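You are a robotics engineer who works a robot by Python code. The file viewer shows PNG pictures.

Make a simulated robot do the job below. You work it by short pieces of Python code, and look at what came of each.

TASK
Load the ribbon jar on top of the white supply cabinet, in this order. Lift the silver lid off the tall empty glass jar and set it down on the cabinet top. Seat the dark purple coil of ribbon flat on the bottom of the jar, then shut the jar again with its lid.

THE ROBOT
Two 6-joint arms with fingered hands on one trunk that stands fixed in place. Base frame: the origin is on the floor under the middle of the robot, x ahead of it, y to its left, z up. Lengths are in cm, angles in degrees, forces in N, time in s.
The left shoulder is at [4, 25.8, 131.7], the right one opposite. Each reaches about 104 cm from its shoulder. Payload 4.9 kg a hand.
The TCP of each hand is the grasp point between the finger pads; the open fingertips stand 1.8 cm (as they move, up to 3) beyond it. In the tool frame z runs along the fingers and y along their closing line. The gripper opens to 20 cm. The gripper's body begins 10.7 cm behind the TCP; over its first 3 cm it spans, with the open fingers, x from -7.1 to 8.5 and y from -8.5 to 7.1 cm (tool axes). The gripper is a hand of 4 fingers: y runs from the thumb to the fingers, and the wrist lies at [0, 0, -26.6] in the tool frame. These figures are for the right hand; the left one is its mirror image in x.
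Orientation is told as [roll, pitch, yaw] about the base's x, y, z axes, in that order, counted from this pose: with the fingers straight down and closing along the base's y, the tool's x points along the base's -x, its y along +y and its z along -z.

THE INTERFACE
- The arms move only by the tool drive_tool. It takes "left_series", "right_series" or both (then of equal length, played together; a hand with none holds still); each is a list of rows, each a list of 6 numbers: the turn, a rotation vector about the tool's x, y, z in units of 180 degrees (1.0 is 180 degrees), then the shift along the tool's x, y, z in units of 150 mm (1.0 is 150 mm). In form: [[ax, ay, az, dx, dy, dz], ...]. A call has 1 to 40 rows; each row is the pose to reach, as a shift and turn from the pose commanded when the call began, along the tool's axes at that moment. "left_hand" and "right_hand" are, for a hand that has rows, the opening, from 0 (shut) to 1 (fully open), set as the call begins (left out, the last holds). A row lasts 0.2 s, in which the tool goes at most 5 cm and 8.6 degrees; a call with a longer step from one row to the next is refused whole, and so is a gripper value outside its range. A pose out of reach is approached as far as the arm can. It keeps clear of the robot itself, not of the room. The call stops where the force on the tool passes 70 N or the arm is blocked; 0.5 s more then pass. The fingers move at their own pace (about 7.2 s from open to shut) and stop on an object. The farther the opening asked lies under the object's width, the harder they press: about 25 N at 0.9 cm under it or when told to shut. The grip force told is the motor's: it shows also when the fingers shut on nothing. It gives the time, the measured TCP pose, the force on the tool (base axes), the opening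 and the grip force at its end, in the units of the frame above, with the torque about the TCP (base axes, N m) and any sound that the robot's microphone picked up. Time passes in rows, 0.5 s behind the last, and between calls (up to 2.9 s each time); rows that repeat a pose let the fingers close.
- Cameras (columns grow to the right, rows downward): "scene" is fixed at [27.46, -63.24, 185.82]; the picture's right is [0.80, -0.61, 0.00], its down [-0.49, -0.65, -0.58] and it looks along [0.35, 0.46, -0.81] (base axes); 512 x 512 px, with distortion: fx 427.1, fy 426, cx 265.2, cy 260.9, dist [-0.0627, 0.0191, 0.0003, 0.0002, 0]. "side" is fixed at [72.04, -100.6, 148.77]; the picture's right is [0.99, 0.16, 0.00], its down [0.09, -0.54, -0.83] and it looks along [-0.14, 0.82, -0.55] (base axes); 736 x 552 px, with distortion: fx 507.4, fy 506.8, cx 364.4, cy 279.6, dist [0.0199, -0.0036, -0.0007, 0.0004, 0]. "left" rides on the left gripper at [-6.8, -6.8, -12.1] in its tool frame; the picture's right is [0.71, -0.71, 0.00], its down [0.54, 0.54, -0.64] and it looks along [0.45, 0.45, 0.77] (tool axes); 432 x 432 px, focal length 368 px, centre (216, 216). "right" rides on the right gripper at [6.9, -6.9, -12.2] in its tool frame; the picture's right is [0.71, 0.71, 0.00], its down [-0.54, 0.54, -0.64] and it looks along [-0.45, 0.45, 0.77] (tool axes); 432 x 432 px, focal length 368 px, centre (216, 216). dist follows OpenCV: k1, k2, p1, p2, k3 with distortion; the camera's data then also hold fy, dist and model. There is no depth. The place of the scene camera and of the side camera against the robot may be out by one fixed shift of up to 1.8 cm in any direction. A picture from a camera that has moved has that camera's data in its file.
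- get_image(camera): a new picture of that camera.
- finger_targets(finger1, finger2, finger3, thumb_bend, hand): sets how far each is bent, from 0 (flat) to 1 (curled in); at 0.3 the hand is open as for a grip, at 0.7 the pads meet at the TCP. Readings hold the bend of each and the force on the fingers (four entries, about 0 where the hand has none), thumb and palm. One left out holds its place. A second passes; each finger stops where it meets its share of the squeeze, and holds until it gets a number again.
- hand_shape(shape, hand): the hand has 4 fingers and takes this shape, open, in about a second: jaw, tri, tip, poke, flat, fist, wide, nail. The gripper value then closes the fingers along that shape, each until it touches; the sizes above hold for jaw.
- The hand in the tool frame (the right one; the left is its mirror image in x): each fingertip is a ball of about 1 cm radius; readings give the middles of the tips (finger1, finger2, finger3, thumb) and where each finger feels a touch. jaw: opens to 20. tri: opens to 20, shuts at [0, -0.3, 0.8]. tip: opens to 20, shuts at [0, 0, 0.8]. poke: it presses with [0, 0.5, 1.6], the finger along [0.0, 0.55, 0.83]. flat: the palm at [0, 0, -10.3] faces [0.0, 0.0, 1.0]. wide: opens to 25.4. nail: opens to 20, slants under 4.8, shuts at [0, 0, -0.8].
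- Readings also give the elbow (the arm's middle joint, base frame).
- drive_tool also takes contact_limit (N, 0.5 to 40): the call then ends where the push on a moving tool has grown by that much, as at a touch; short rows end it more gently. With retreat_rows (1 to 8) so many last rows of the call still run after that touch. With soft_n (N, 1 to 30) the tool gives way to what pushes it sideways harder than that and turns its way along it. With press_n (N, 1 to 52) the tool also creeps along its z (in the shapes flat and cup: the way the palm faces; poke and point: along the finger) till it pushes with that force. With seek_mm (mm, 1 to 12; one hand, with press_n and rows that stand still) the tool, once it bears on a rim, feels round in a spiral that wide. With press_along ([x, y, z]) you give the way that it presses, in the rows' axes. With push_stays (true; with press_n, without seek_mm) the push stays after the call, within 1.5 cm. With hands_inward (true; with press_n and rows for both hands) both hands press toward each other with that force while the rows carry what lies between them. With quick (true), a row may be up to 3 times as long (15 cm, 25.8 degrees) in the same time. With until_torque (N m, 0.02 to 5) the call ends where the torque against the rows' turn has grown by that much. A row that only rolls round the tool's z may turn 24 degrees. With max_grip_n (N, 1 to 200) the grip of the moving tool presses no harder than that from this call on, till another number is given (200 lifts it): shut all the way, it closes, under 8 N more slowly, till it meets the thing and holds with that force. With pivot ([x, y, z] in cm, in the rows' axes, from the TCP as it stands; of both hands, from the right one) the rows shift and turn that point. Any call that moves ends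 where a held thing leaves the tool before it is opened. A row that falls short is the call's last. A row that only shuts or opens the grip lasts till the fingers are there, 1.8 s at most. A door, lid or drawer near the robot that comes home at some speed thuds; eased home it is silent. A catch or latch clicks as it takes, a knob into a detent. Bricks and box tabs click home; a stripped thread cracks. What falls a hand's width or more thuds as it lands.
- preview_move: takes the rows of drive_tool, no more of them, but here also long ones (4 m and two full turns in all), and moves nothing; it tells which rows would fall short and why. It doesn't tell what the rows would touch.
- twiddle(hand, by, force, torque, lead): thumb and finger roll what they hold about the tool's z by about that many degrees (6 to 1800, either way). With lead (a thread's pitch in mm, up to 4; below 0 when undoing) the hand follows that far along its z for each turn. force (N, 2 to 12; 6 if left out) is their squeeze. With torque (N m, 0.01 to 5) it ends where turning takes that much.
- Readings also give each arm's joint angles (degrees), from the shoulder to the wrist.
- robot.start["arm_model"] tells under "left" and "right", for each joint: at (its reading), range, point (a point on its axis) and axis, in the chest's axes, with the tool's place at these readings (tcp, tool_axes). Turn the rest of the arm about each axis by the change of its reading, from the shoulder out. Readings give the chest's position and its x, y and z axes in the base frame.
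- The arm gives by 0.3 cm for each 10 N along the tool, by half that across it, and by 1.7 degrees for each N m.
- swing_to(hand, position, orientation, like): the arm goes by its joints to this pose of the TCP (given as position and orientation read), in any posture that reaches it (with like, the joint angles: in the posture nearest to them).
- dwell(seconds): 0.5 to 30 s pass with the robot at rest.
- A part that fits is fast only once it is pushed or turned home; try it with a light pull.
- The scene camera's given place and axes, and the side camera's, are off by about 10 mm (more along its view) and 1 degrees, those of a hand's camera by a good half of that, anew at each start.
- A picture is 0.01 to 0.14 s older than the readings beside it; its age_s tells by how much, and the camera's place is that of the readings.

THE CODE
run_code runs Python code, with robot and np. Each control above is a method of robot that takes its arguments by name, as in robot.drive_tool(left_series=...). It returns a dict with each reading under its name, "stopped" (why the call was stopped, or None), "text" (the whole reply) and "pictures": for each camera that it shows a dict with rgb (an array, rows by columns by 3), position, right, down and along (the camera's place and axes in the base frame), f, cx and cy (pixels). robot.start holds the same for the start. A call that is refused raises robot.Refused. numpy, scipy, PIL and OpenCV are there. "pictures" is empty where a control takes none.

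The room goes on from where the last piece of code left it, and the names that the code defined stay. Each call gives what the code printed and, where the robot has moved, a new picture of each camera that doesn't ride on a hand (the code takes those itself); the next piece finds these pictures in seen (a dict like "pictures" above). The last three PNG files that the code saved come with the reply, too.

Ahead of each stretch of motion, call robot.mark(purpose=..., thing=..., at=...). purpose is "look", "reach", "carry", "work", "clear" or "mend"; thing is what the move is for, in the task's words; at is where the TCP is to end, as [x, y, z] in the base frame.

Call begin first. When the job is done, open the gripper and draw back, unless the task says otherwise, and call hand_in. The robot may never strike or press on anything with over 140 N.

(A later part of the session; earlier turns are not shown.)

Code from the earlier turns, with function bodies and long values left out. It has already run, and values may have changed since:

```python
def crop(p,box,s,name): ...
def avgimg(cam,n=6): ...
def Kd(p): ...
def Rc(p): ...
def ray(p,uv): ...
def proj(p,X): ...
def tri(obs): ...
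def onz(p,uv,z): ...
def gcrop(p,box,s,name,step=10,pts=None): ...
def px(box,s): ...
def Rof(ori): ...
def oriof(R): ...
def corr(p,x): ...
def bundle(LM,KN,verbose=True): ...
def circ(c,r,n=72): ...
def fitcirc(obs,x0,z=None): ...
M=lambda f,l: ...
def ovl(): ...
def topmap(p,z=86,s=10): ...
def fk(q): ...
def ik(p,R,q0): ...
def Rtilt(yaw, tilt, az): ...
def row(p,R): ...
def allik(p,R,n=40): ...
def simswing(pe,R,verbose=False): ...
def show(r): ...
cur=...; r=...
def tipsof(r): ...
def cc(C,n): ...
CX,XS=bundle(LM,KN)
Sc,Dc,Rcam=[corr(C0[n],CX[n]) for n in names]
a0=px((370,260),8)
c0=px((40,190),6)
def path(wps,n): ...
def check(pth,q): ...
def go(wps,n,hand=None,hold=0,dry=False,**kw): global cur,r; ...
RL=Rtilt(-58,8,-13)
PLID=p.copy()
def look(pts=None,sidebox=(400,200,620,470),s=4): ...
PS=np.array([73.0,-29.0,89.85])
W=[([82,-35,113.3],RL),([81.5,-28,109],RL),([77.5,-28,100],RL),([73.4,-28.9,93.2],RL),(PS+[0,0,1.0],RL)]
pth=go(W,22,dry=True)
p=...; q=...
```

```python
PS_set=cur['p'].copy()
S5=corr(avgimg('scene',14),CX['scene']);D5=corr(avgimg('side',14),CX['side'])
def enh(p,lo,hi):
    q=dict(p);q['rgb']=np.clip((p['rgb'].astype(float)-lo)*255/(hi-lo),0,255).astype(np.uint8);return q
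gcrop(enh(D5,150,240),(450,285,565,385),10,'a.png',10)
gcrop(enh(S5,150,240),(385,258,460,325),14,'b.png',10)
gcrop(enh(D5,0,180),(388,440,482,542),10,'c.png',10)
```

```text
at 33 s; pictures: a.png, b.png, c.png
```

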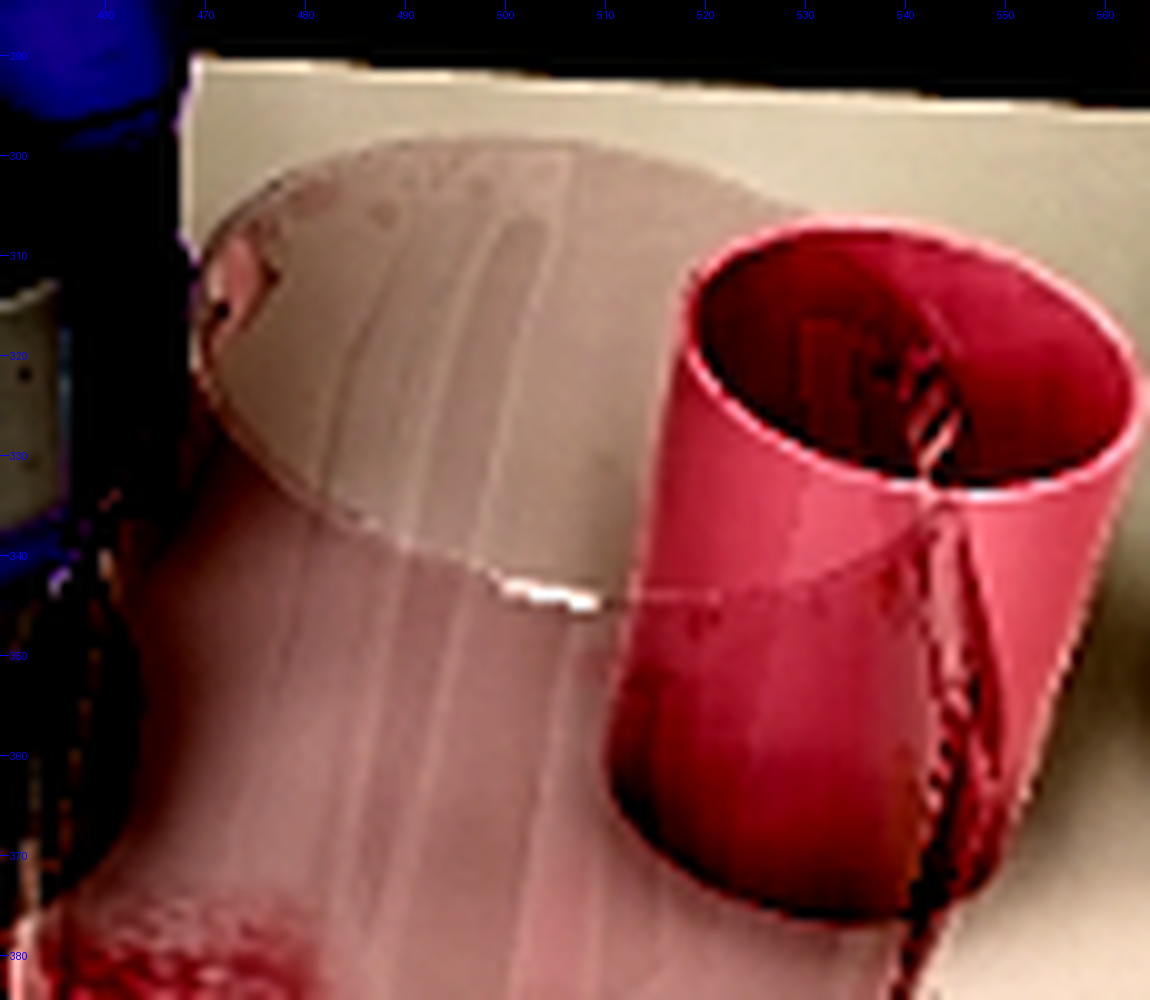

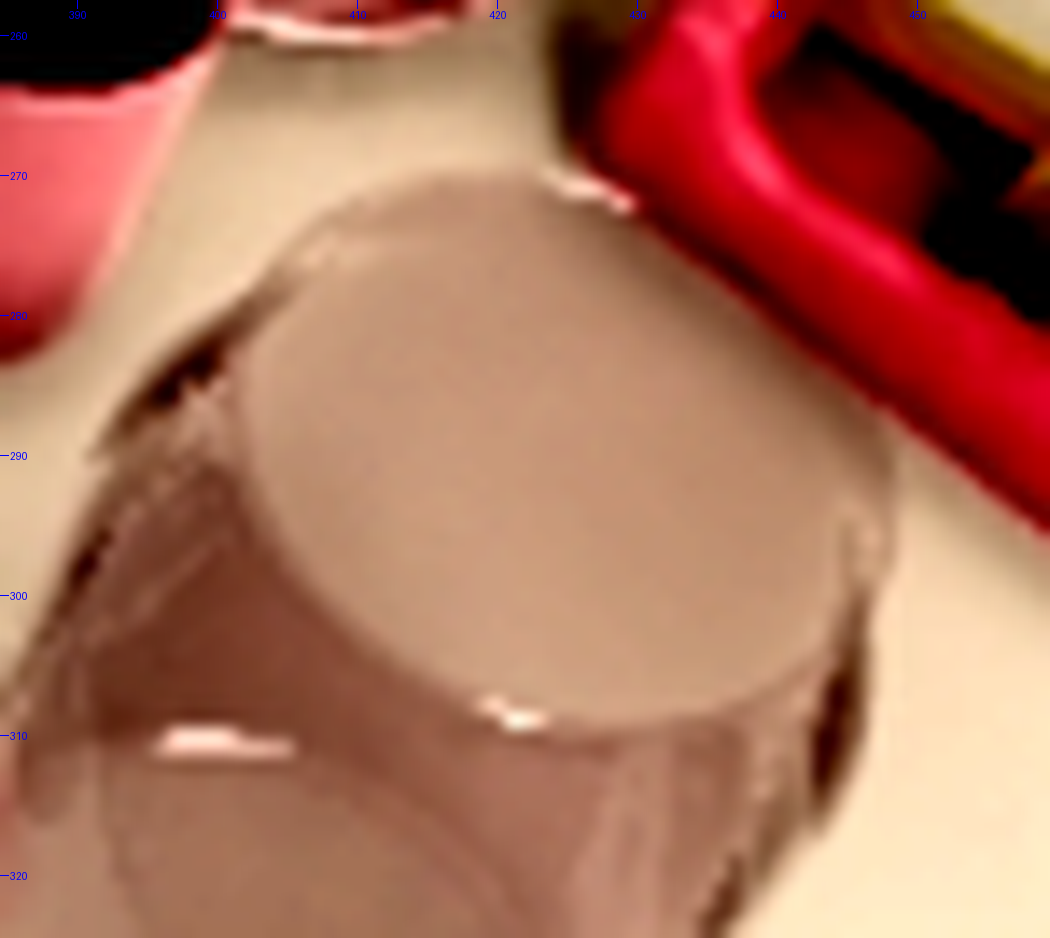

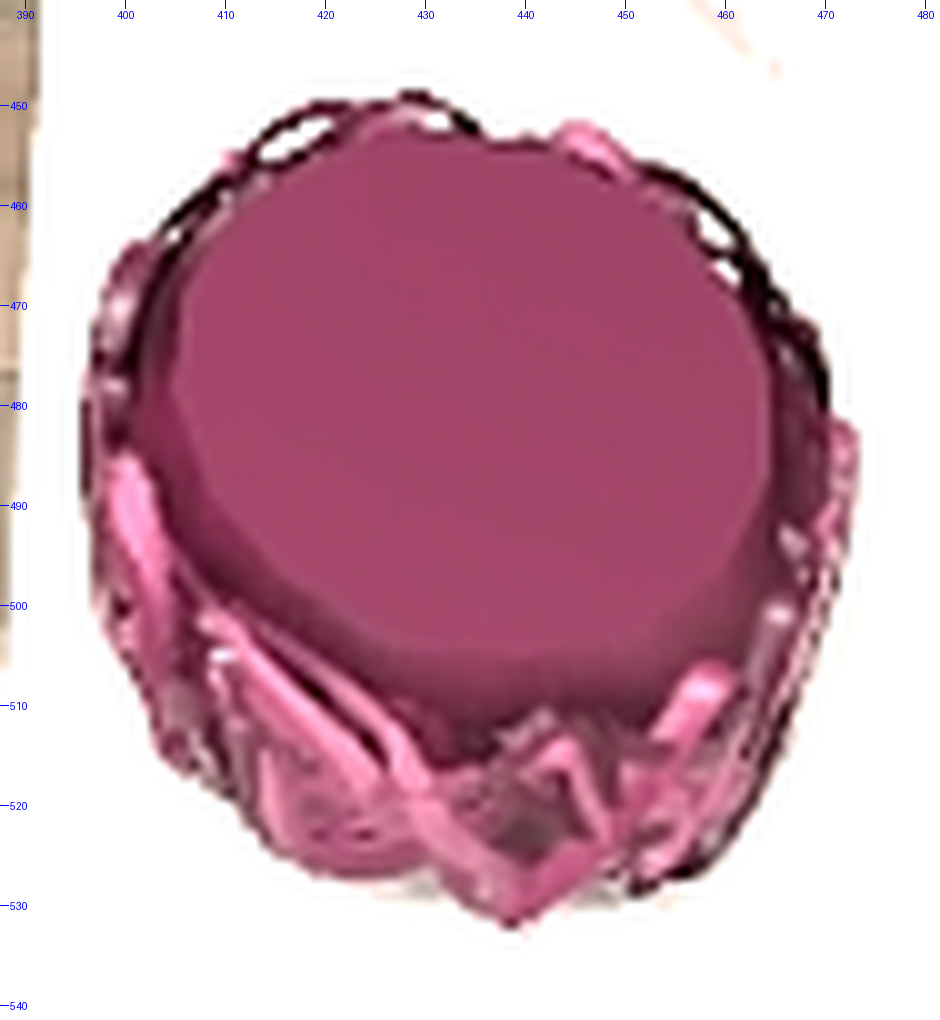

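```python
a=px((450,285),10);b=px((385,258),14);c=px((388,440),10)
print('rim',fitcirc([(D5,M(a,[(205,255),(280,185),(400,142),(500,136),(620,150),(750,190),(920,298),(958,355),(920,535),(820,580),(700,597),(550,594),(400,542),(300,485),(215,400)])),
 (S5,M(b,[(500,170),(400,185),(300,245),(240,400),(280,550),(380,655),(515,715),(620,728),(750,700),(820,655),(893,520),(885,430),(590,188)]))],[82,-43,107,5.2]))
print('coil top',fitcirc([(D5,M(c,[(172,380),(190,270),(270,185),(400,135),(520,145),(640,190),(745,300),(773,430),(740,550),(640,640),(520,655),(370,635),(220,510)])),
 (Sc,M(a0,[(312,975),(345,900),(420,870),(520,905),(596,1030),(560,1115),(480,1141),(370,1098)])),
 (Rcam,M(c0,[(92,268),(130,205),(215,181),(330,212),(391,305),(350,372),(260,391),(150,352)]))],[74,-57,91,4.5]))
def raydist(p,uv,cxy):
    o,v=ray(p,uv); t=((np.array(cxy)-o[:2])@v[:2])/(v[:2]@v[:2]); X=o+v*t; return round(float(np.hypot(*(X[:2]-cxy))),2),round(float(X[2]),1)
cxy=np.array([74.5,-57.45])
print([raydist(D5,c(*uv),cxy) for uv in((80,420),(90,590),(160,755),(860,440),(835,620),(745,840))])
print([raydist(Rcam,c0(*uv),cxy) for uv in((66,270),(105,150),(150,82),(462,215),(445,290))])
print([raydist(Sc,a0(*uv),cxy) for uv in((243,1010),(290,920),(345,860),(612,1045),(600,1115),(510,1200))])
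```

```text
rim (array([ 82.09, -43.58, 107.23,   5.06]), np.float64(0.069))
coil top (array([ 74.34, -57.41,  90.67,   3.95]), np.float64(0.085))
[(5.32, 89.1), (5.04, 85.4), (3.91, 81.5), (4.7, 91.8), (4.82, 88.1), (4.22, 82.6)]
[(4.2, 92.2), (4.66, 87.7), (4.42, 84.5), (4.96, 85.4), (5.11, 88.6)]
[(4.39, 81.3), (4.87, 88.5), (4.65, 93.7), (3.66, 95.6), (4.74, 92.4), (4.82, 84.3)]
at 33 s; pictures: none, as the robot has not moved
```

```python
RC=Rtilt(-68,7,-22); COIL=np.array([74.3,-57.35,89.0]); JAR=np.array([82.1,-43.6])
PC=COIL-0.8*RC[:,2]
Rm=Rtilt(-63,12,-17)
W=[(PS_set+[0,0,2.8],RL),([66.5,-32,95],Rm),([63.5,-43,96],Rm),([67,-54.5,96.5],Rtilt(-68,9,-22)),(PC+[-1.0,0,5.0],RC)]
pth=go(W,22,dry=True)
def handpts(p,R,op):
    rt=op/2+1; d=np.hypot(rt-5.4,11.1); an=np.arctan2(rt-5.4,11.1)+np.arccos(min(1,d/12.6))*.95; rk=5.4+6.6*np.sin(an); zk=-10.3+6.6*np.cos(an)
    P_=[]
    for u in((1,0),(0,1),(-1,0),(0,-1)):
        for rr,z in((rt,.8),(rk,zk),((rt+rk)/2,(zk+.8)/2)): P_.append([u[0]*rr,u[1]*rr,z])
    for t in np.arange(0,360,30): P_.append([6.3*np.cos(np.radians(t)),6.3*np.sin(np.radians(t)),-11.5])
    P_.append([7.3,-7.3,-12.2])
    return p+np.array(P_)@R.T
def clr(p,R,op):
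    X=handpts(p,R,op);o=[]
    for c_,rr,zt in((JAR,6.45,107.3),((86.7,-61.8),4.1,95.8),((90.7,-27.4),3.5,95.8)):
        o.append(round(float(np.hypot(np.maximum(np.linalg.norm(X[:,:2]-c_,axis=1)-rr,0),np.maximum(X[:,2]-zt,0)).min()-1.5),1))
    return o
for i,(p,R) in enumerate(pth): print(p.round(1),clr(p,R,min(12.5,2+(i+3)*.2*2.8)))
print(clr(PC,RC,12.5))
```

```text
ik err 0.0 min [  28.2    2.4    0.    45.9   46.4 -148.3   -0.7] max [  54.8   31.8    0.    95.4   79.6 -118.6   32.8]
every row is in reach
right fingertips at the last pose, as now bent (base frame): [[72.6, -55.9, 94.0], [74.8, -56.8, 94.3], [73.9, -59.1, 94.2], [71.5, -58.1, 94.0]]
[ 73.1 -28.9  90.1] [3.1, 23.8, 7.7]
[ 73.1 -28.9  91. ] [2.8, 23.6, 7.6]
[ 73.1 -28.9  92.3] [2.6, 23.4, 7.5]
[ 72.9 -28.9  93.1] [2.5, 23.3, 7.7]
[ 71.7 -29.3  93.7] [2.9, 23.3, 8.7]
[ 69.7 -30.1  94.3] [3.8, 23.5, 10.7]
[ 67.4 -31.2  94.8] [5.2, 23.8, 12.8]
[ 66.1 -32.7  95.1] [6.0, 23.4, 14.2]
[ 65.  -35.2  95.5] [6.5, 22.2, 15.5]
[ 64.1 -38.5  95.7] [6.9, 20.7, 17.2]
[ 63.6 -41.8  95.9] [5.4, 19.2, 18.8]
[ 63.6 -44.7  96.1] [4.2, 17.7, 20.1]
[ 64.  -47.6  96.2] [3.1, 16.0, 21.3]
[ 64.8 -50.2  96.4] [2.5, 14.4, 22.4]
[ 65.7 -52.5  96.5] [2.3, 12.9, 23.4]
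[ 66.7 -54.2  96.5] [2.3, 11.3, 24.1]
[ 67.9 -55.3  96.4] [2.3, 9.6, 24.3]
[ 69.4 -56.1  96. ] [2.1, 7.8, 24.1]
[ 70.9 -56.7  95.5] [2.0, 6.3, 23.8]
[ 72.1 -57.1  95.1] [2.0, 5.2, 23.6]
[ 72.9 -57.3  94.9] [2.1, 4.5, 23.4]
[ 73.2 -57.3  94.8] [2.1, 4.2, 23.4]
[1.8, 3.6, 22.6]
at 33 s; pictures: scene, side
```

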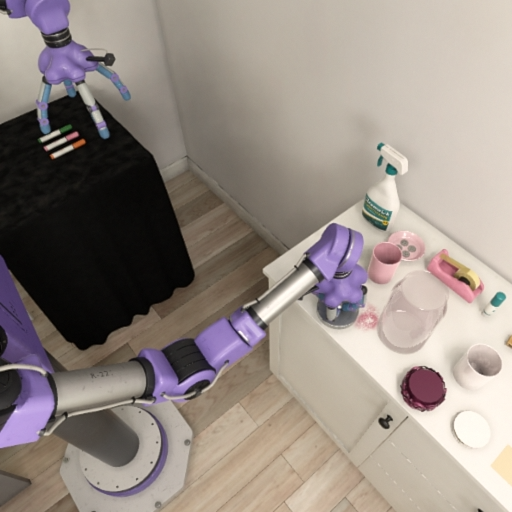

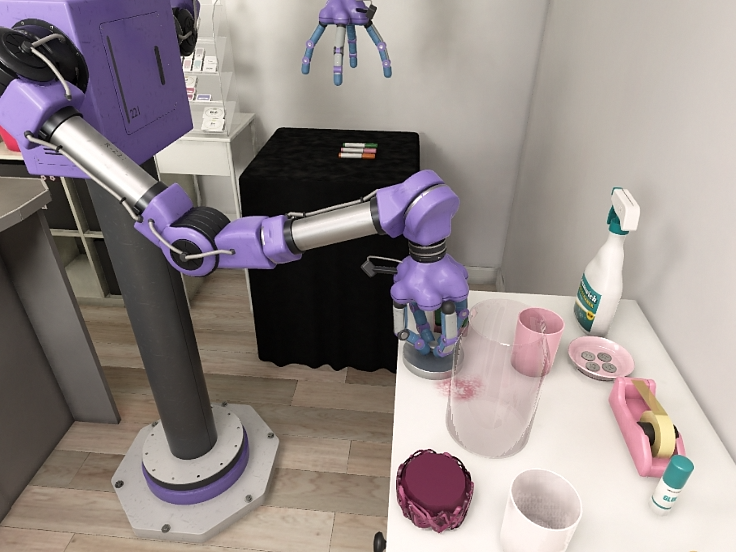

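```python
robot.mark(purpose='clear',thing='silver lid',at=PS_set.tolist())
r=robot.drive_tool(right_series=[[0]*6],right_hand=3.4/20)
print(r['right_opening'],r['right_position'],r['right_finger forces'])
W=[(PS_set+[0,0,2.8],RL),([66.5,-32,95],Rm),([63,-43,96],Rm),([65.8,-55.5,96.3],Rtilt(-68,9,-22)),(PC+[-1.0,0,5.0],RC)]
robot.mark(purpose='reach',thing='dark purple coil of ribbon',at=W[-1][0].tolist())
go(W,24,hand=12.2/20)
C6=look(np.r_[tipsof(r),circ((74.34,-57.41,90.67),3.95)],sidebox=(360,300,600,552));r6=r
```

```text
3.74 [73.05, -28.9, 89.86] [0.1, 0.1, 0.0, 0.0, 0.1, 0.0]
{'stopped': None, 't': 39.7, 'right_position': [73.15, -57.39, 94.96], 'right_orientation': [5.2, -5.0, -68.1], 'right_force': [0.3, -0.7, 0.0], 'right_torque': [0.01, 0.03, 0.03], 'right_opening': 12.17, 'right_grasp_force': 0.1, 'right_shape': 'jaw', 'right_bend': [0.46, 0.46, 0.46, 0.45], 'right_finger forces': [0.1, 0.0, 0.0, 0.1, 0.0, 0.0], 'right_fingertips': [[7.01, 0.06, 0.78], [0.02, 7.04, 0.8], [-6.98, -0.02, 0.83], [-0.04, -7.1, 0.79]], 'right_joint angles': [54.3, 26.9, 0.0, 46.8, 55.6, -118.8, -0.7], 'right_elbow': [32.78, -42.75, 114.66]}
["right joints allow a turn about the tool's z of: [170.0, -170.0]"]
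at 40 s; pictures: scene, side, a.png, b.png
```

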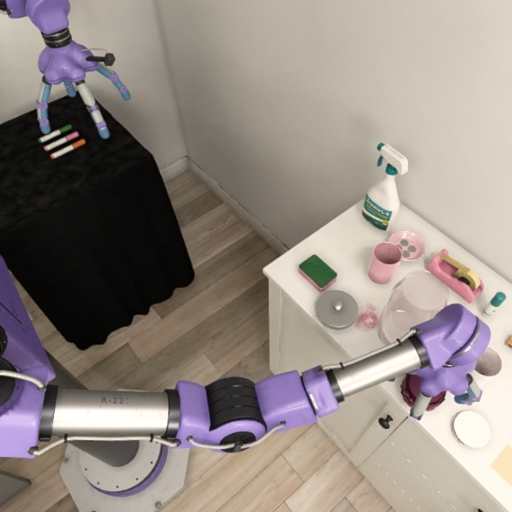

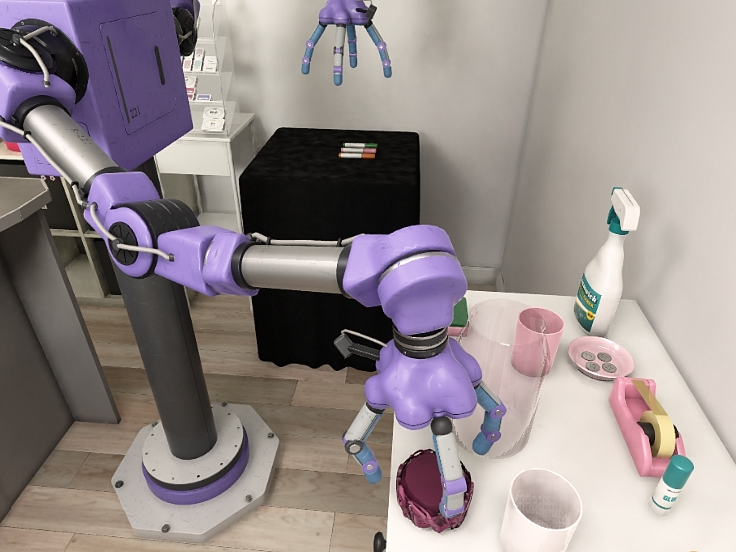

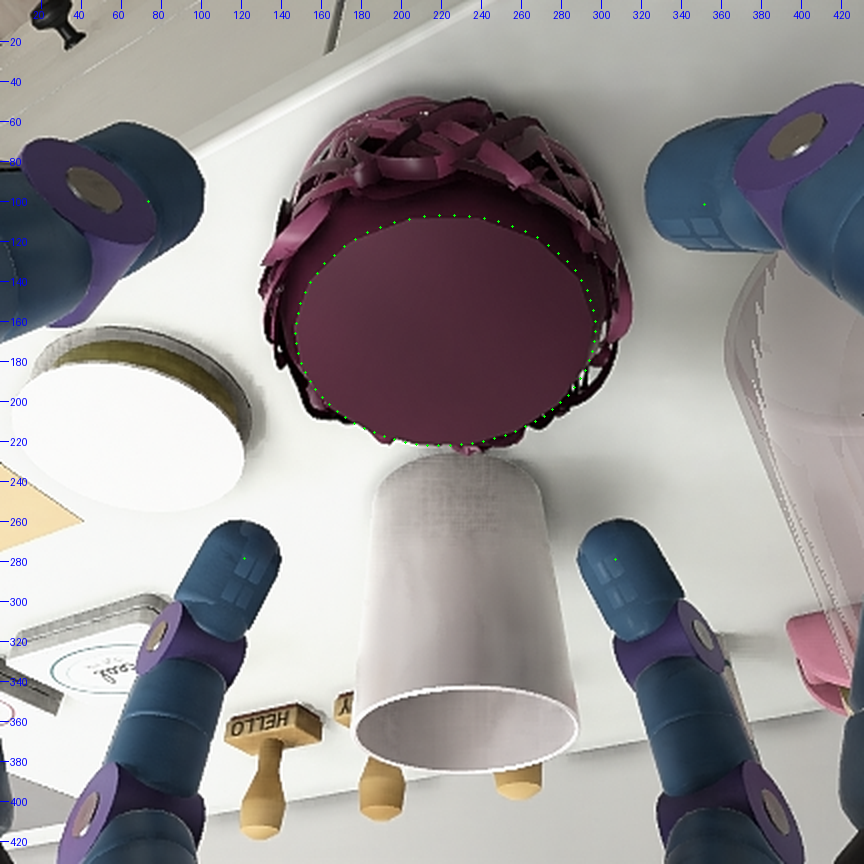

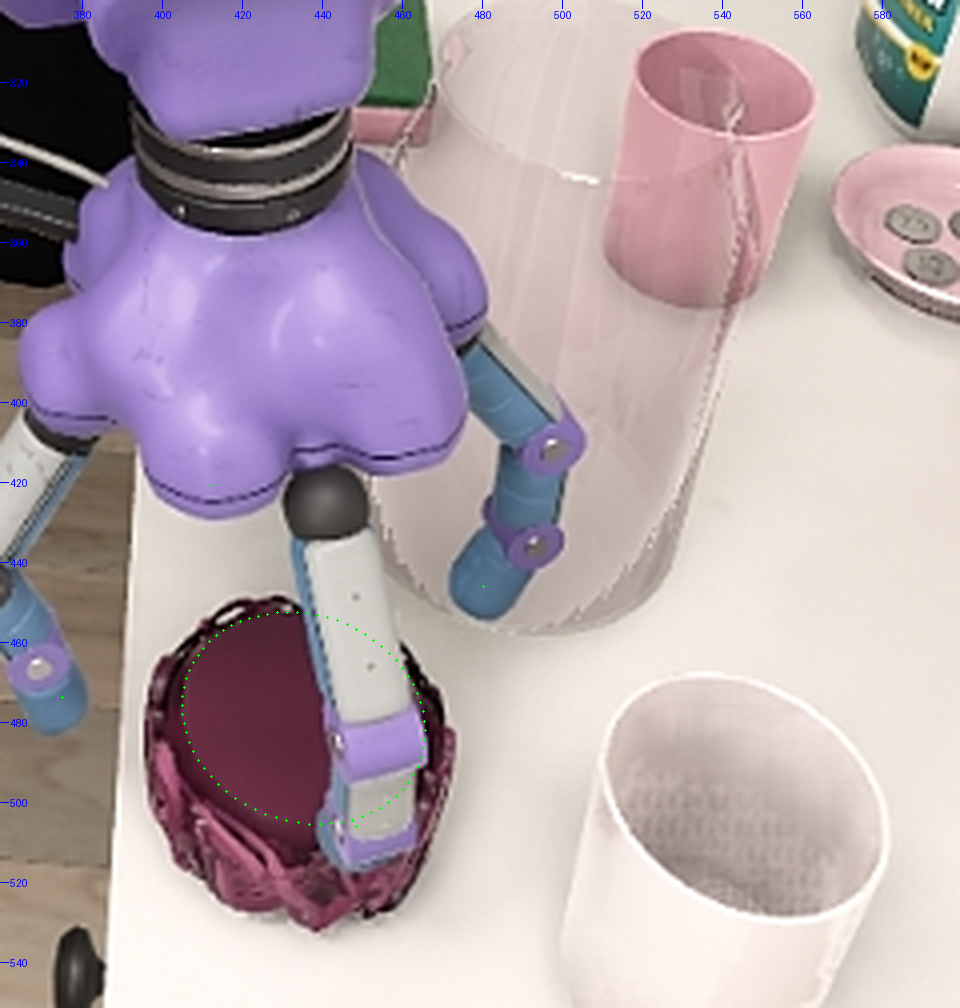

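```python
H6=corr(avgimg('right',10),CX['right'])
gcrop(enh(H6,0,130),(120,40,325,235),5,'a.png',10)
cx_=(74.34,-57.41)
gcrop(enh(H6,0,130),(120,40,325,235),5,'b.png',10,np.r_[circ((*cx_,90.67),3.95),circ((*cx_,89.6),4.9),circ((*cx_,86),4.4)])
```

```text
at 40 s; pictures: a.png, b.png
```

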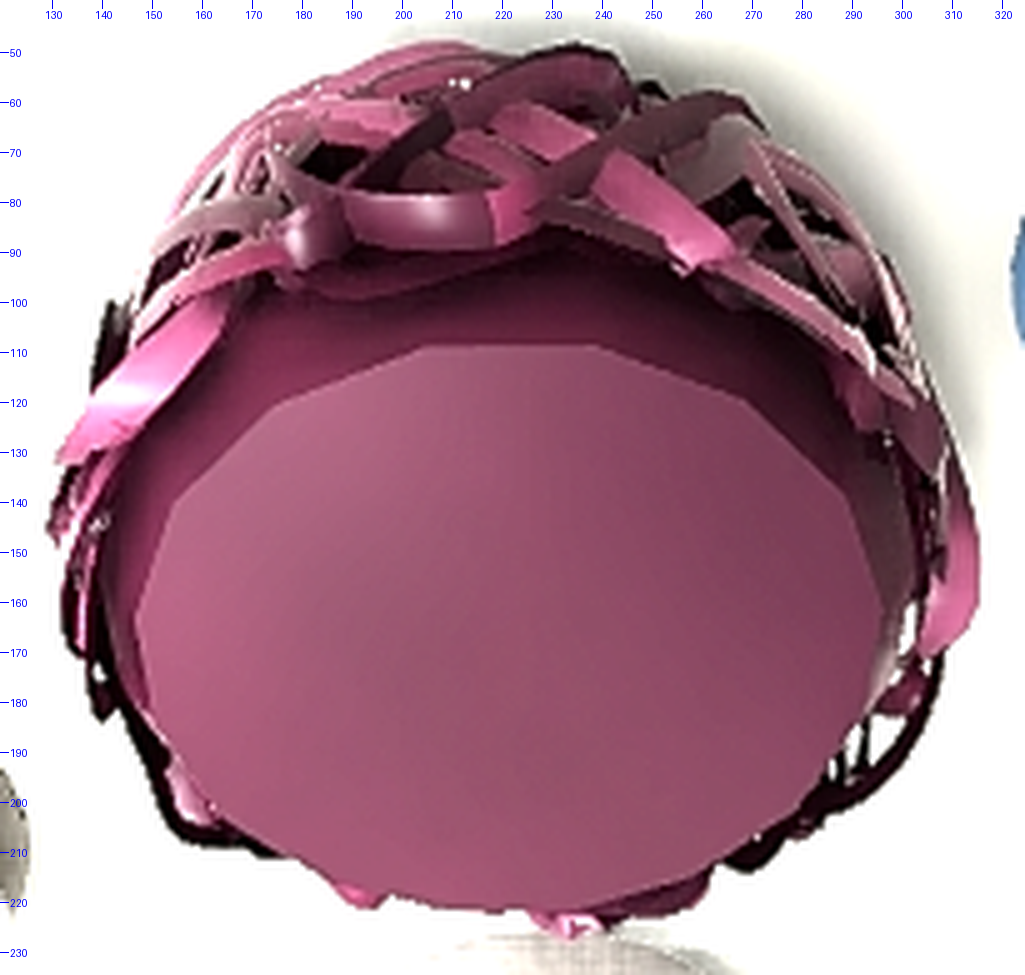

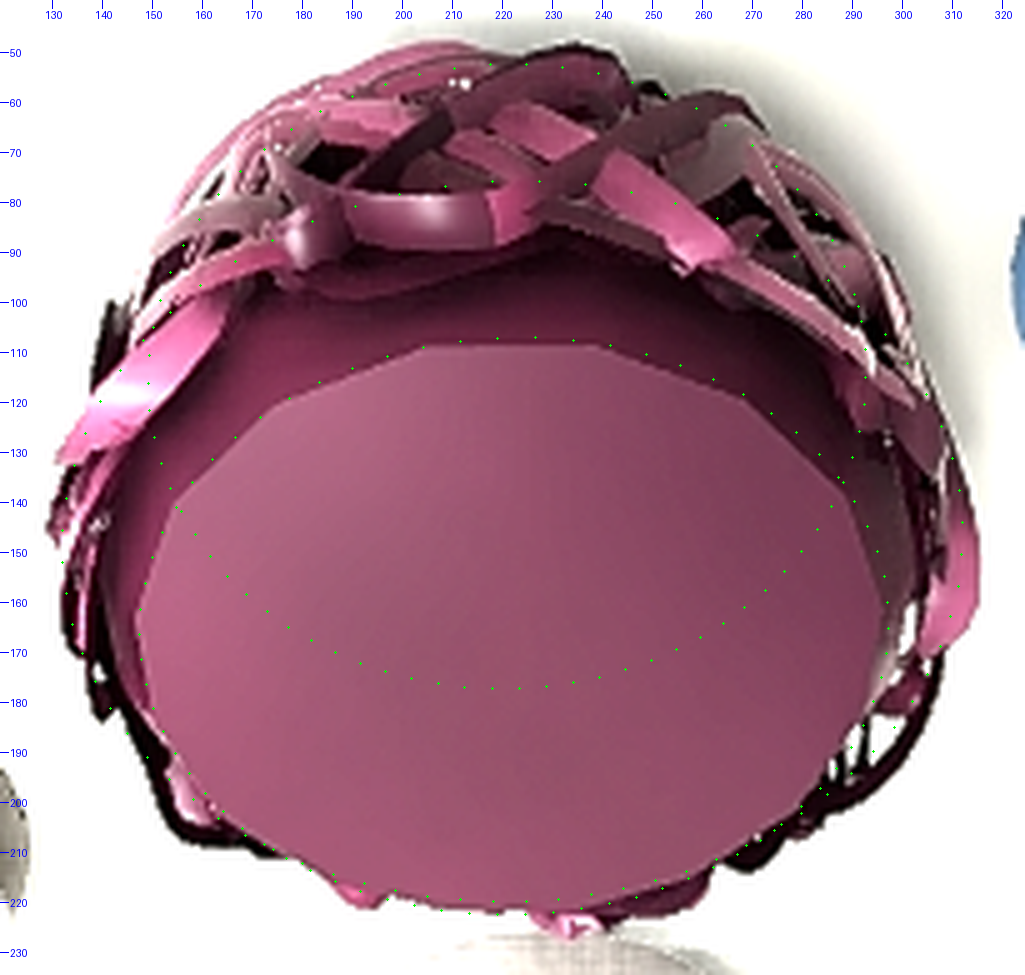

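```python
COIL=np.array([74.34,-57.41,89.15]);PC=COIL-0.8*RC[:,2]
robot.mark(purpose='reach',thing='dark purple coil of ribbon',at=PC.tolist())
go([(PC+[-.1,0,2.8],RC),(PC,RC)],9,hand=11/20,contact_limit=4)
if not r['stopped']:
    go([(PC,RC)],1,hand=0.0,max_grip_n=8)
print(tipsof(r).round(2))
C7=look(np.r_[tipsof(r),circ((74.34,-57.41,90.67),3.95)],sidebox=(360,300,600,552));r7=r
```

```text
{'stopped': None, 't': 42.4, 'right_position': [74.26, -57.53, 90.03], 'right_orientation': [5.3, -5.0, -68.2], 'right_force': [-0.5, 0.4, 0.1], 'right_torque': [-0.02, 0.01, 0.01], 'right_opening': 10.97, 'right_grasp_force': 0.1, 'right_shape': 'jaw', 'right_bend': [0.48, 0.48, 0.48, 0.48], 'right_finger forces': [0.0, 0.0, 0.0, 0.0, 0.0, 0.0], 'right_fingertips': [[6.46, -0.02, 0.75], [0.02, 6.51, 0.79], [-6.43, 0.01, 0.74], [0.05, -6.39, 0.78]], 'right_joint angles': [56.2, 25.3, 0.0, 37.0, 47.7, -107.1, -8.1], 'right_elbow': [33.58, -41.6, 115.64]}
["right joints allow a turn about the tool's z of: [180.0, -160.0]"]
{'stopped': None, 't': 44.2, 'right_position': [74.24, -57.53, 90.0], 'right_orientation': [5.3, -5.0, -68.1], 'right_force': [-0.5, -0.2, 0.1], 'right_mean force': [0.03, -0.11, 0.1], 'right_torque': [-0.02, 0.01, -0.03], 'right_opening': 8.54, 'right_grasp_force': 7.8, 'right_shape': 'jaw', 'right_bend': [0.53, 0.53, 0.53, 0.53], 'right_finger forces': [6.5, 7.8, 6.8, 0.0, 7.7, 0.0], 'right_fingertips': [[5.24, -0.01, 0.79], [0.01, 5.14, 0.79], [-5.22, 0.06, 0.81], [-0.04, -5.27, 0.8]], 'right_touch': [[4.47, -0.07, 0.75], [0.04, 4.44, 0.68], [-4.38, 0.08, 0.7], [-0.14, -4.49, 0.72]], 'right_joint angles': [56.1, 25.3, 0.0, 37.1, 47.7, -107.2, -8.1], 'right_elbow': [33.58, -41.6, 115.64]}
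["right joints allow a turn about the tool's z of: [180.0, -160.0]"]
[[ 72.38 -52.73  88.76]
 [ 79.06 -55.61  89.69]
 [ 76.33 -62.37  89.66]
 [ 69.5  -59.6   88.72]]
at 44 s; pictures: scene, side, a.png, b.png
```

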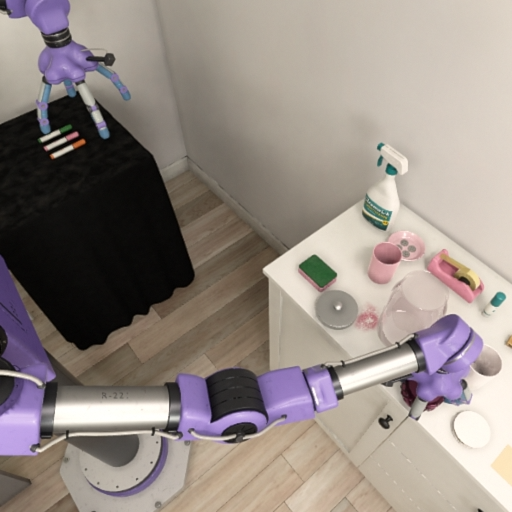

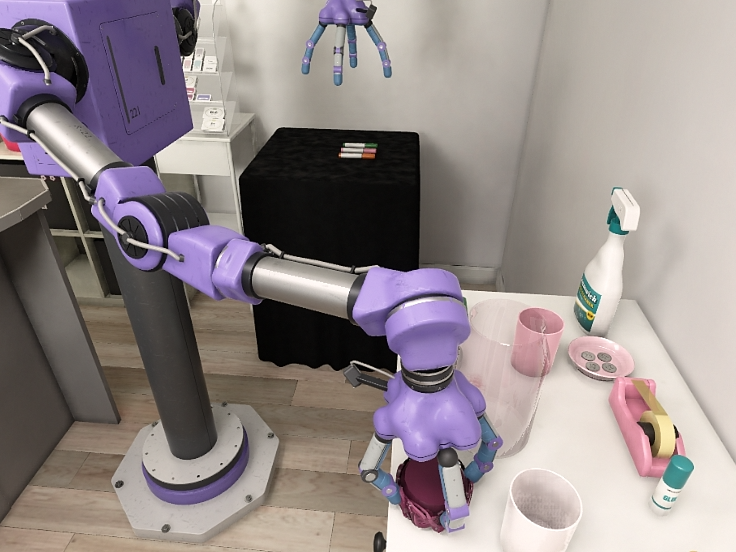

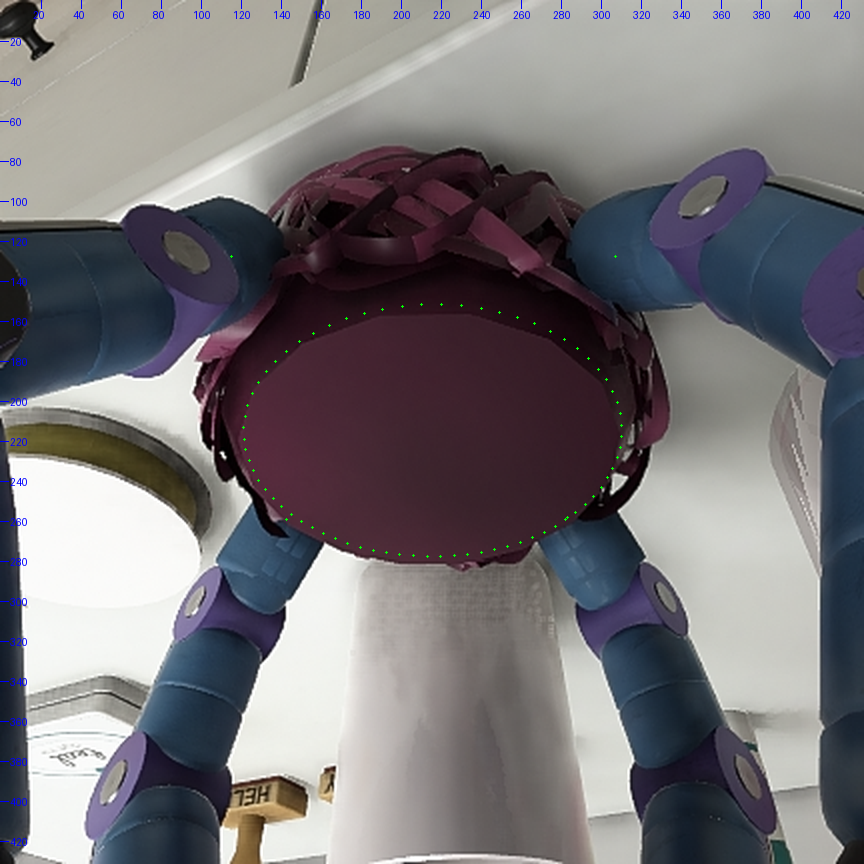

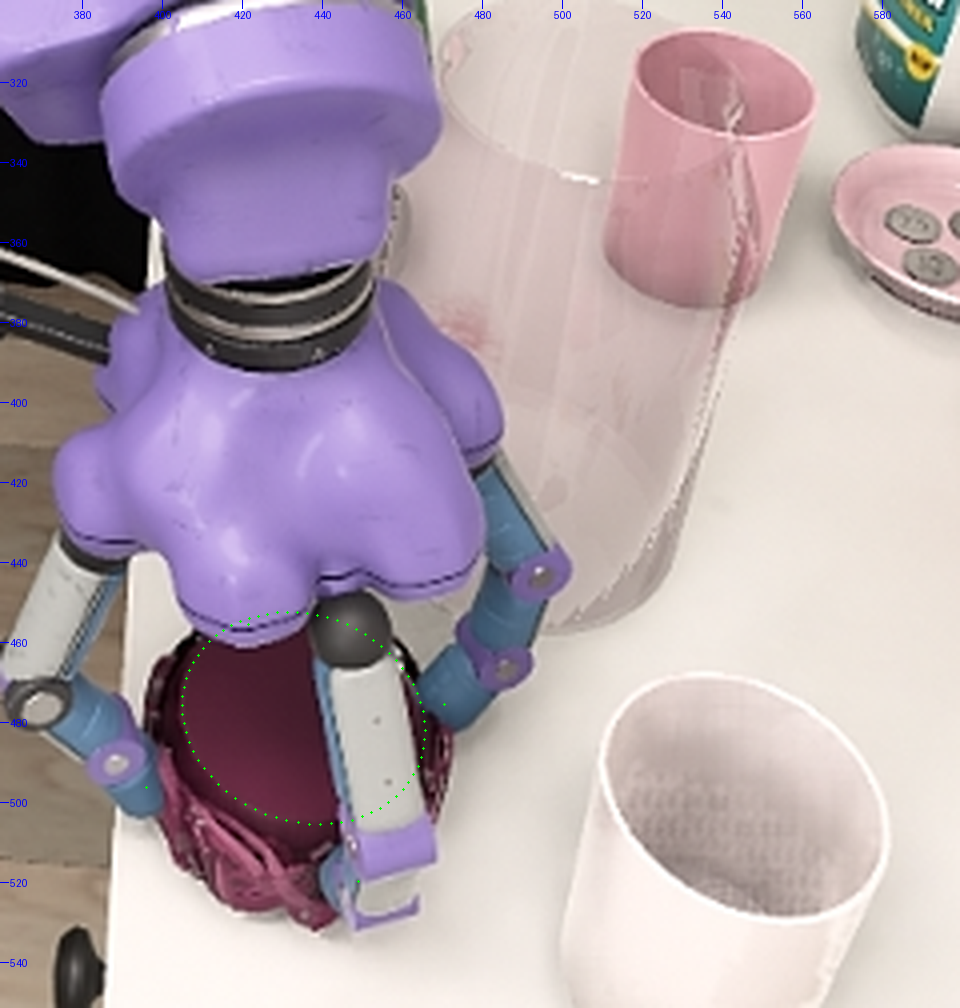

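```python
RJ=Rtilt(-59,7,-13); PJ=np.array([82.1,-43.6,112.2])-0.8*RJ[:,2]
W=[(PC+[0,0,4],RC),(PC+[-.3,-.5,17],RC),([75,-56,113.3],RC),([79,-49,113.8],Rtilt(-63,7,-17)),(PJ,RJ)]
pth=go(W,26,dry=True)
for p,R in pth: print(p.round(1),clr(p,R,8.6),'coil gap',np.hypot(*(p[:2]-JAR)).round(1),'bottom',(p[2]-3.95).round(1))
```

```text
ik err 0.0 min [  56.7   13.     0.    18.9   42.4 -140.6   -8. ] max [  85.9   27.1    0.    45.2   62.6 -107.2   11.8]
every row is in reach
right fingertips at the last pose, as now bent (base frame): [[79.2, -39.2, 111.8], [86.3, -41.0, 112.8], [84.6, -48.1, 112.8], [77.5, -46.3, 111.8]]
[ 74.2 -57.4  90.1] [1.9, 3.8, 23.2] coil gap 15.9 bottom 86.2
[ 74.2 -57.4  90.6] [1.9, 3.8, 23.2] coil gap 15.9 bottom 86.7
[ 74.2 -57.4  91.4] [1.9, 3.8, 23.2] coil gap 15.9 bottom 87.5
[ 74.2 -57.4  92.5] [1.9, 3.9, 23.3] coil gap 15.9 bottom 88.6
[ 74.2 -57.4  93.9] [1.9, 3.9, 23.4] coil gap 15.9 bottom 89.9
[ 74.2 -57.4  95.5] [1.9, 4.2, 23.7] coil gap 15.9 bottom 91.5
[ 74.2 -57.5  97.2] [2.3, 4.3, 24.1] coil gap 15.9 bottom 93.3
[ 74.1 -57.5  99.2] [2.7, 5.0, 24.8] coil gap 16.1 bottom 95.2
[ 74.1 -57.7 101.3] [2.8, 6.2, 25.7] coil gap 16.2 bottom 97.3
[ 74.  -57.8 103.4] [3.1, 7.7, 26.5] coil gap 16.3 bottom 99.5
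[ 74.  -57.9 105.7] [3.9, 9.6, 27.5] coil gap 16.4 bottom 101.7
[ 74.  -57.8 108. ] [4.6, 11.7, 28.3] coil gap 16.4 bottom 104.1
[ 74.3 -57.3 110.9] [5.0, 14.3, 29.0] coil gap 15.7 bottom 106.9
[ 74.8 -56.4 113. ] [5.6, 16.3, 29.2] coil gap 14.7 bottom 109.0
[ 75.4 -55.4 113.4] [5.2, 16.6, 28.4] coil gap 13.6 bottom 109.5
[ 76.2 -53.9 113.6] [4.5, 16.6, 27.1] coil gap 11.8 bottom 109.7
[ 77.2 -52.1 113.7] [3.9, 16.7, 25.6] coil gap 9.8 bottom 109.8
[ 78.2 -50.4 113.8] [3.7, 16.8, 24.1] coil gap 7.8 bottom 109.8
[ 79.1 -48.9 113.8] [3.8, 17.0, 22.9] coil gap 6.1 bottom 109.8
[ 79.8 -47.6 113.7] [3.7, 17.2, 21.8] coil gap 4.6 bottom 109.8
[ 80.4 -46.4 113.6] [3.5, 17.4, 20.8] coil gap 3.3 bottom 109.6
[ 81.  -45.5 113.4] [3.4, 17.5, 20.0] coil gap 2.2 bottom 109.5
[ 81.4 -44.7 113.2] [3.2, 17.7, 19.3] coil gap 1.3 bottom 109.3
[ 81.7 -44.1 113.1] [3.1, 17.8, 18.8] coil gap 0.6 bottom 109.2
[ 81.9 -43.7 113. ] [3.0, 17.9, 18.5] coil gap 0.2 bottom 109.1
[ 82.  -43.6 113. ] [2.9, 17.9, 18.4] coil gap 0.1 bottom 109.0
at 44 s; pictures: scene, side
```

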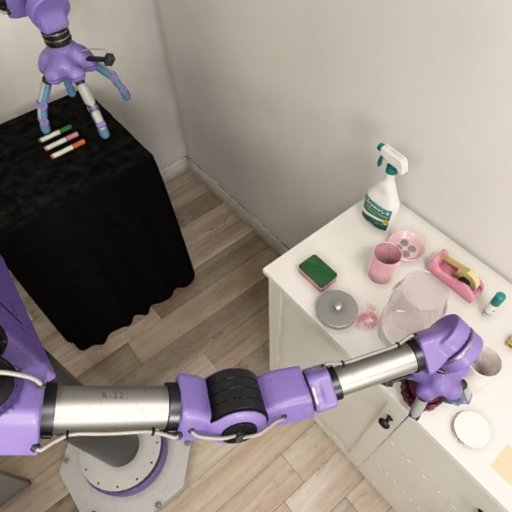

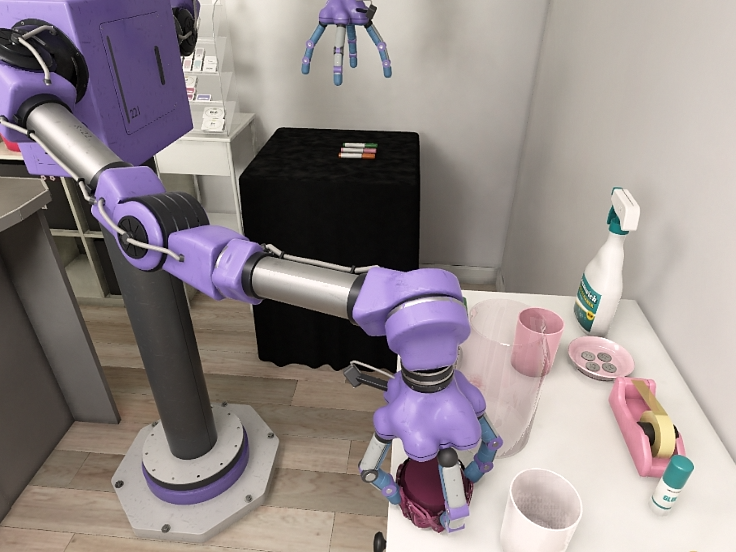

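```python
robot.mark(purpose='carry',thing='dark purple coil of ribbon',at=PJ.tolist())
go(W,26)
C8=look(np.r_[tipsof(r),circ((82.1,-43.6,113.72),3.95),circ((82.1,-43.6,107.23),5.06)]);r8=r
gcrop(cc(C8,'scene'),(370,230,490,360),7,'c.png',10,circ((82.1,-43.6,107.23),5.06))
```

```text
{'stopped': None, 't': 49.9, 'right_position': [81.8, -43.67, 113.06], 'right_orientation': [5.1, -5.0, -59.4], 'right_force': [-0.1, -1.3, 0.4], 'right_torque': [0.0, 0.02, -0.01], 'right_opening': 8.4, 'right_grasp_force': 8.3, 'right_shape': 'jaw', 'right_bend': [0.53, 0.53, 0.53, 0.53], 'right_finger forces': [6.3, 6.6, 6.1, 0.0, 7.2, 0.0], 'right_fingertips': [[5.24, -0.01, 0.79], [0.03, 5.08, 0.75], [-5.07, 0.01, 0.81], [-0.01, -5.14, 0.77]], 'right_touch': [[4.53, 0.02, 0.77], [-0.02, 4.36, 0.85], [-4.43, 0.07, 0.63], [-0.01, -4.42, 0.76]], 'right_joint angles': [84.0, 13.1, 0.0, 22.7, 44.5, -123.8, -0.4], 'right_elbow': [40.37, -34.29, 130.75]}
["right joints allow a turn about the tool's z of: [170.0, -170.0]"]
at 50 s; pictures: scene, side, a.png, b.png, c.png
```

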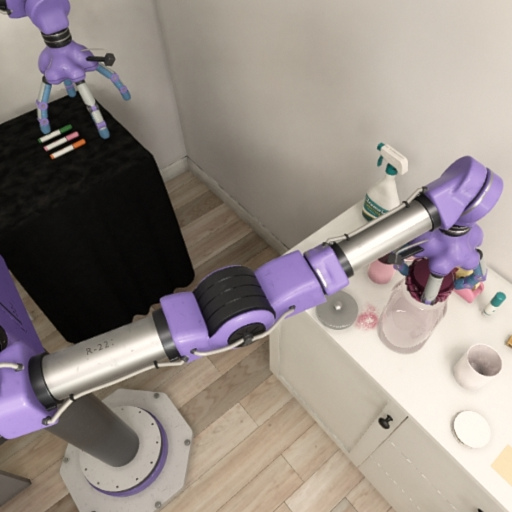

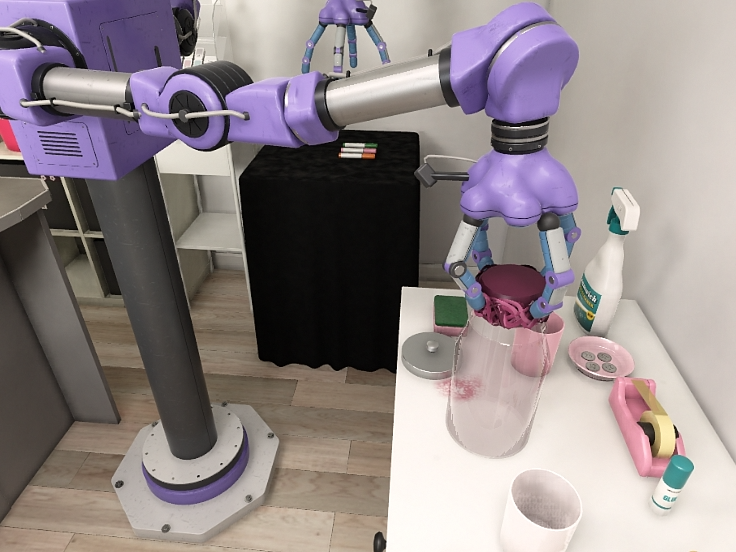

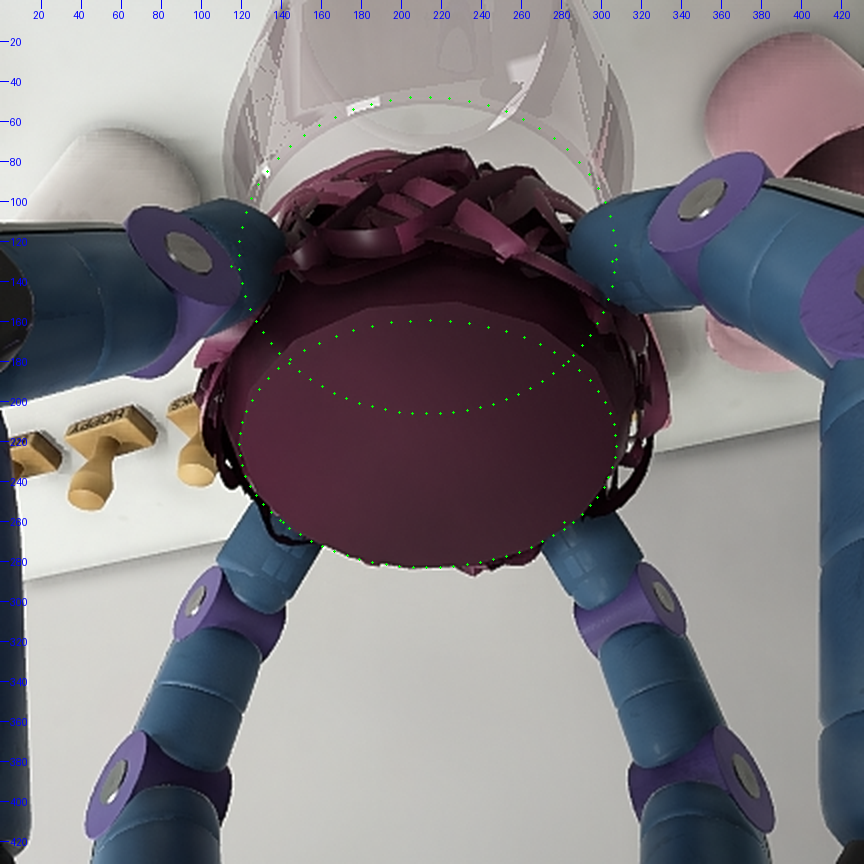

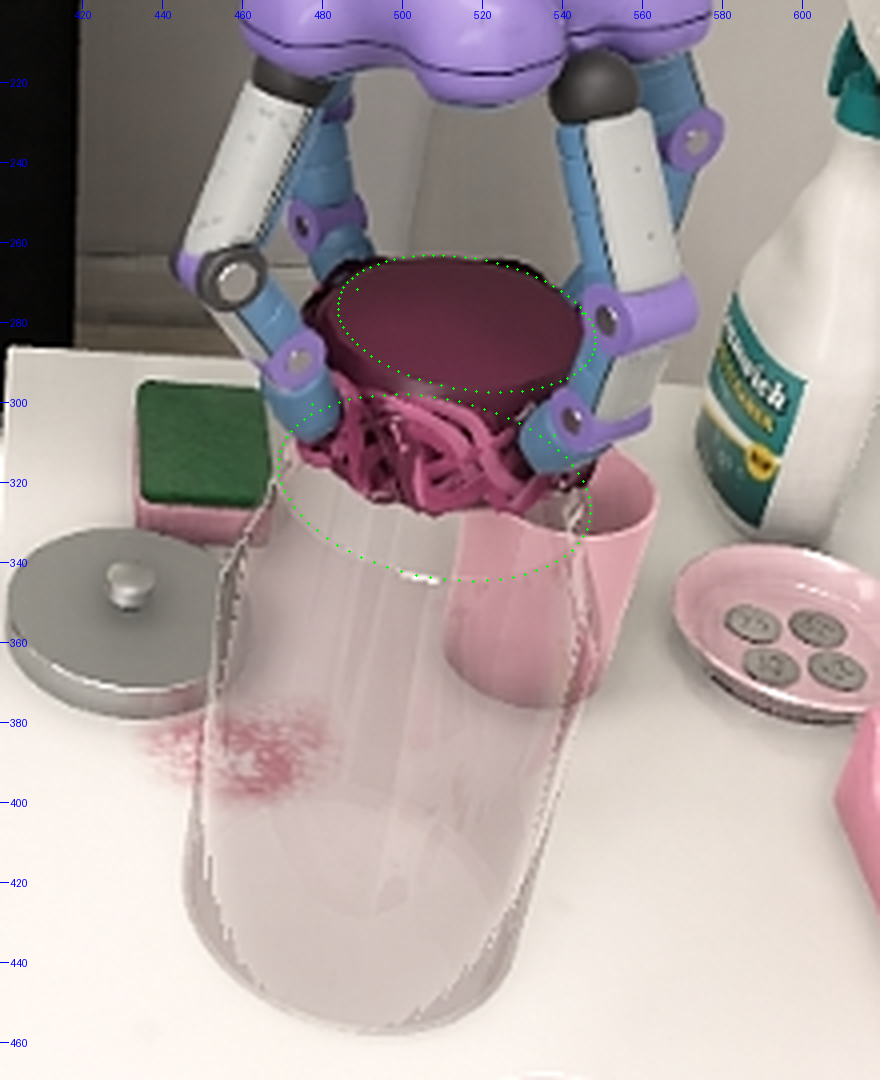

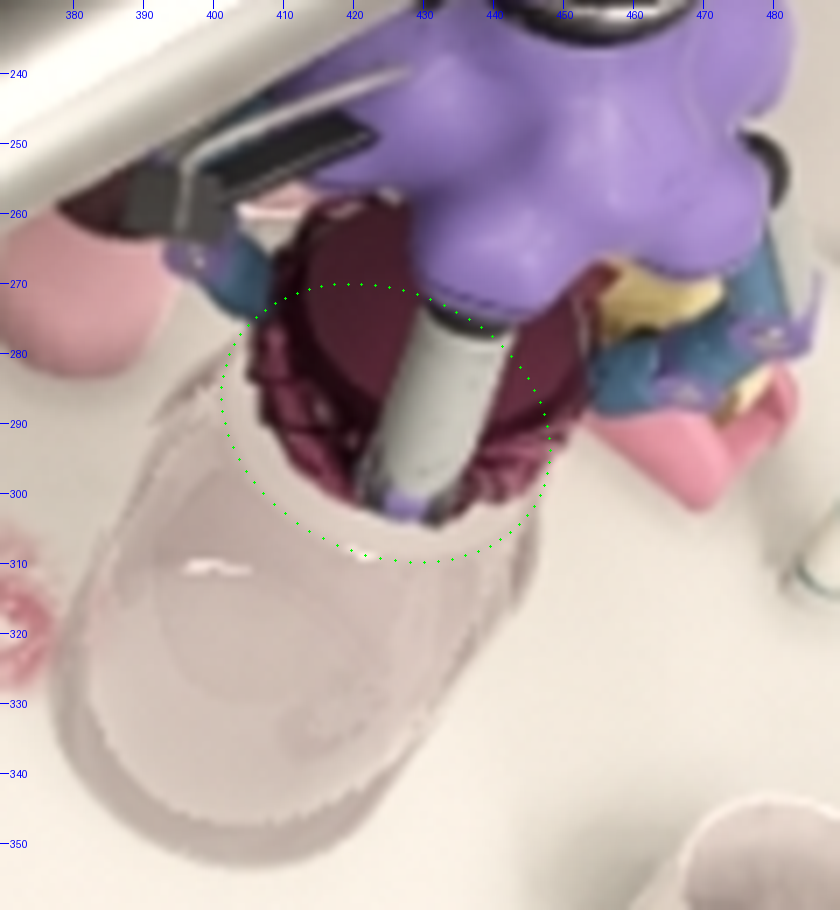

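```python
H8=corr(avgimg('right',8),CX['right']);D8=corr(avgimg('side',8),CX['side'])
gcrop(enh(H8,0,90),(90,130,340,300),4,'a.png',10)
gcrop(enh(D8,0,150),(465,250,565,340),10,'b.png',10)
```

```text
at 50 s; pictures: a.png, b.png
```

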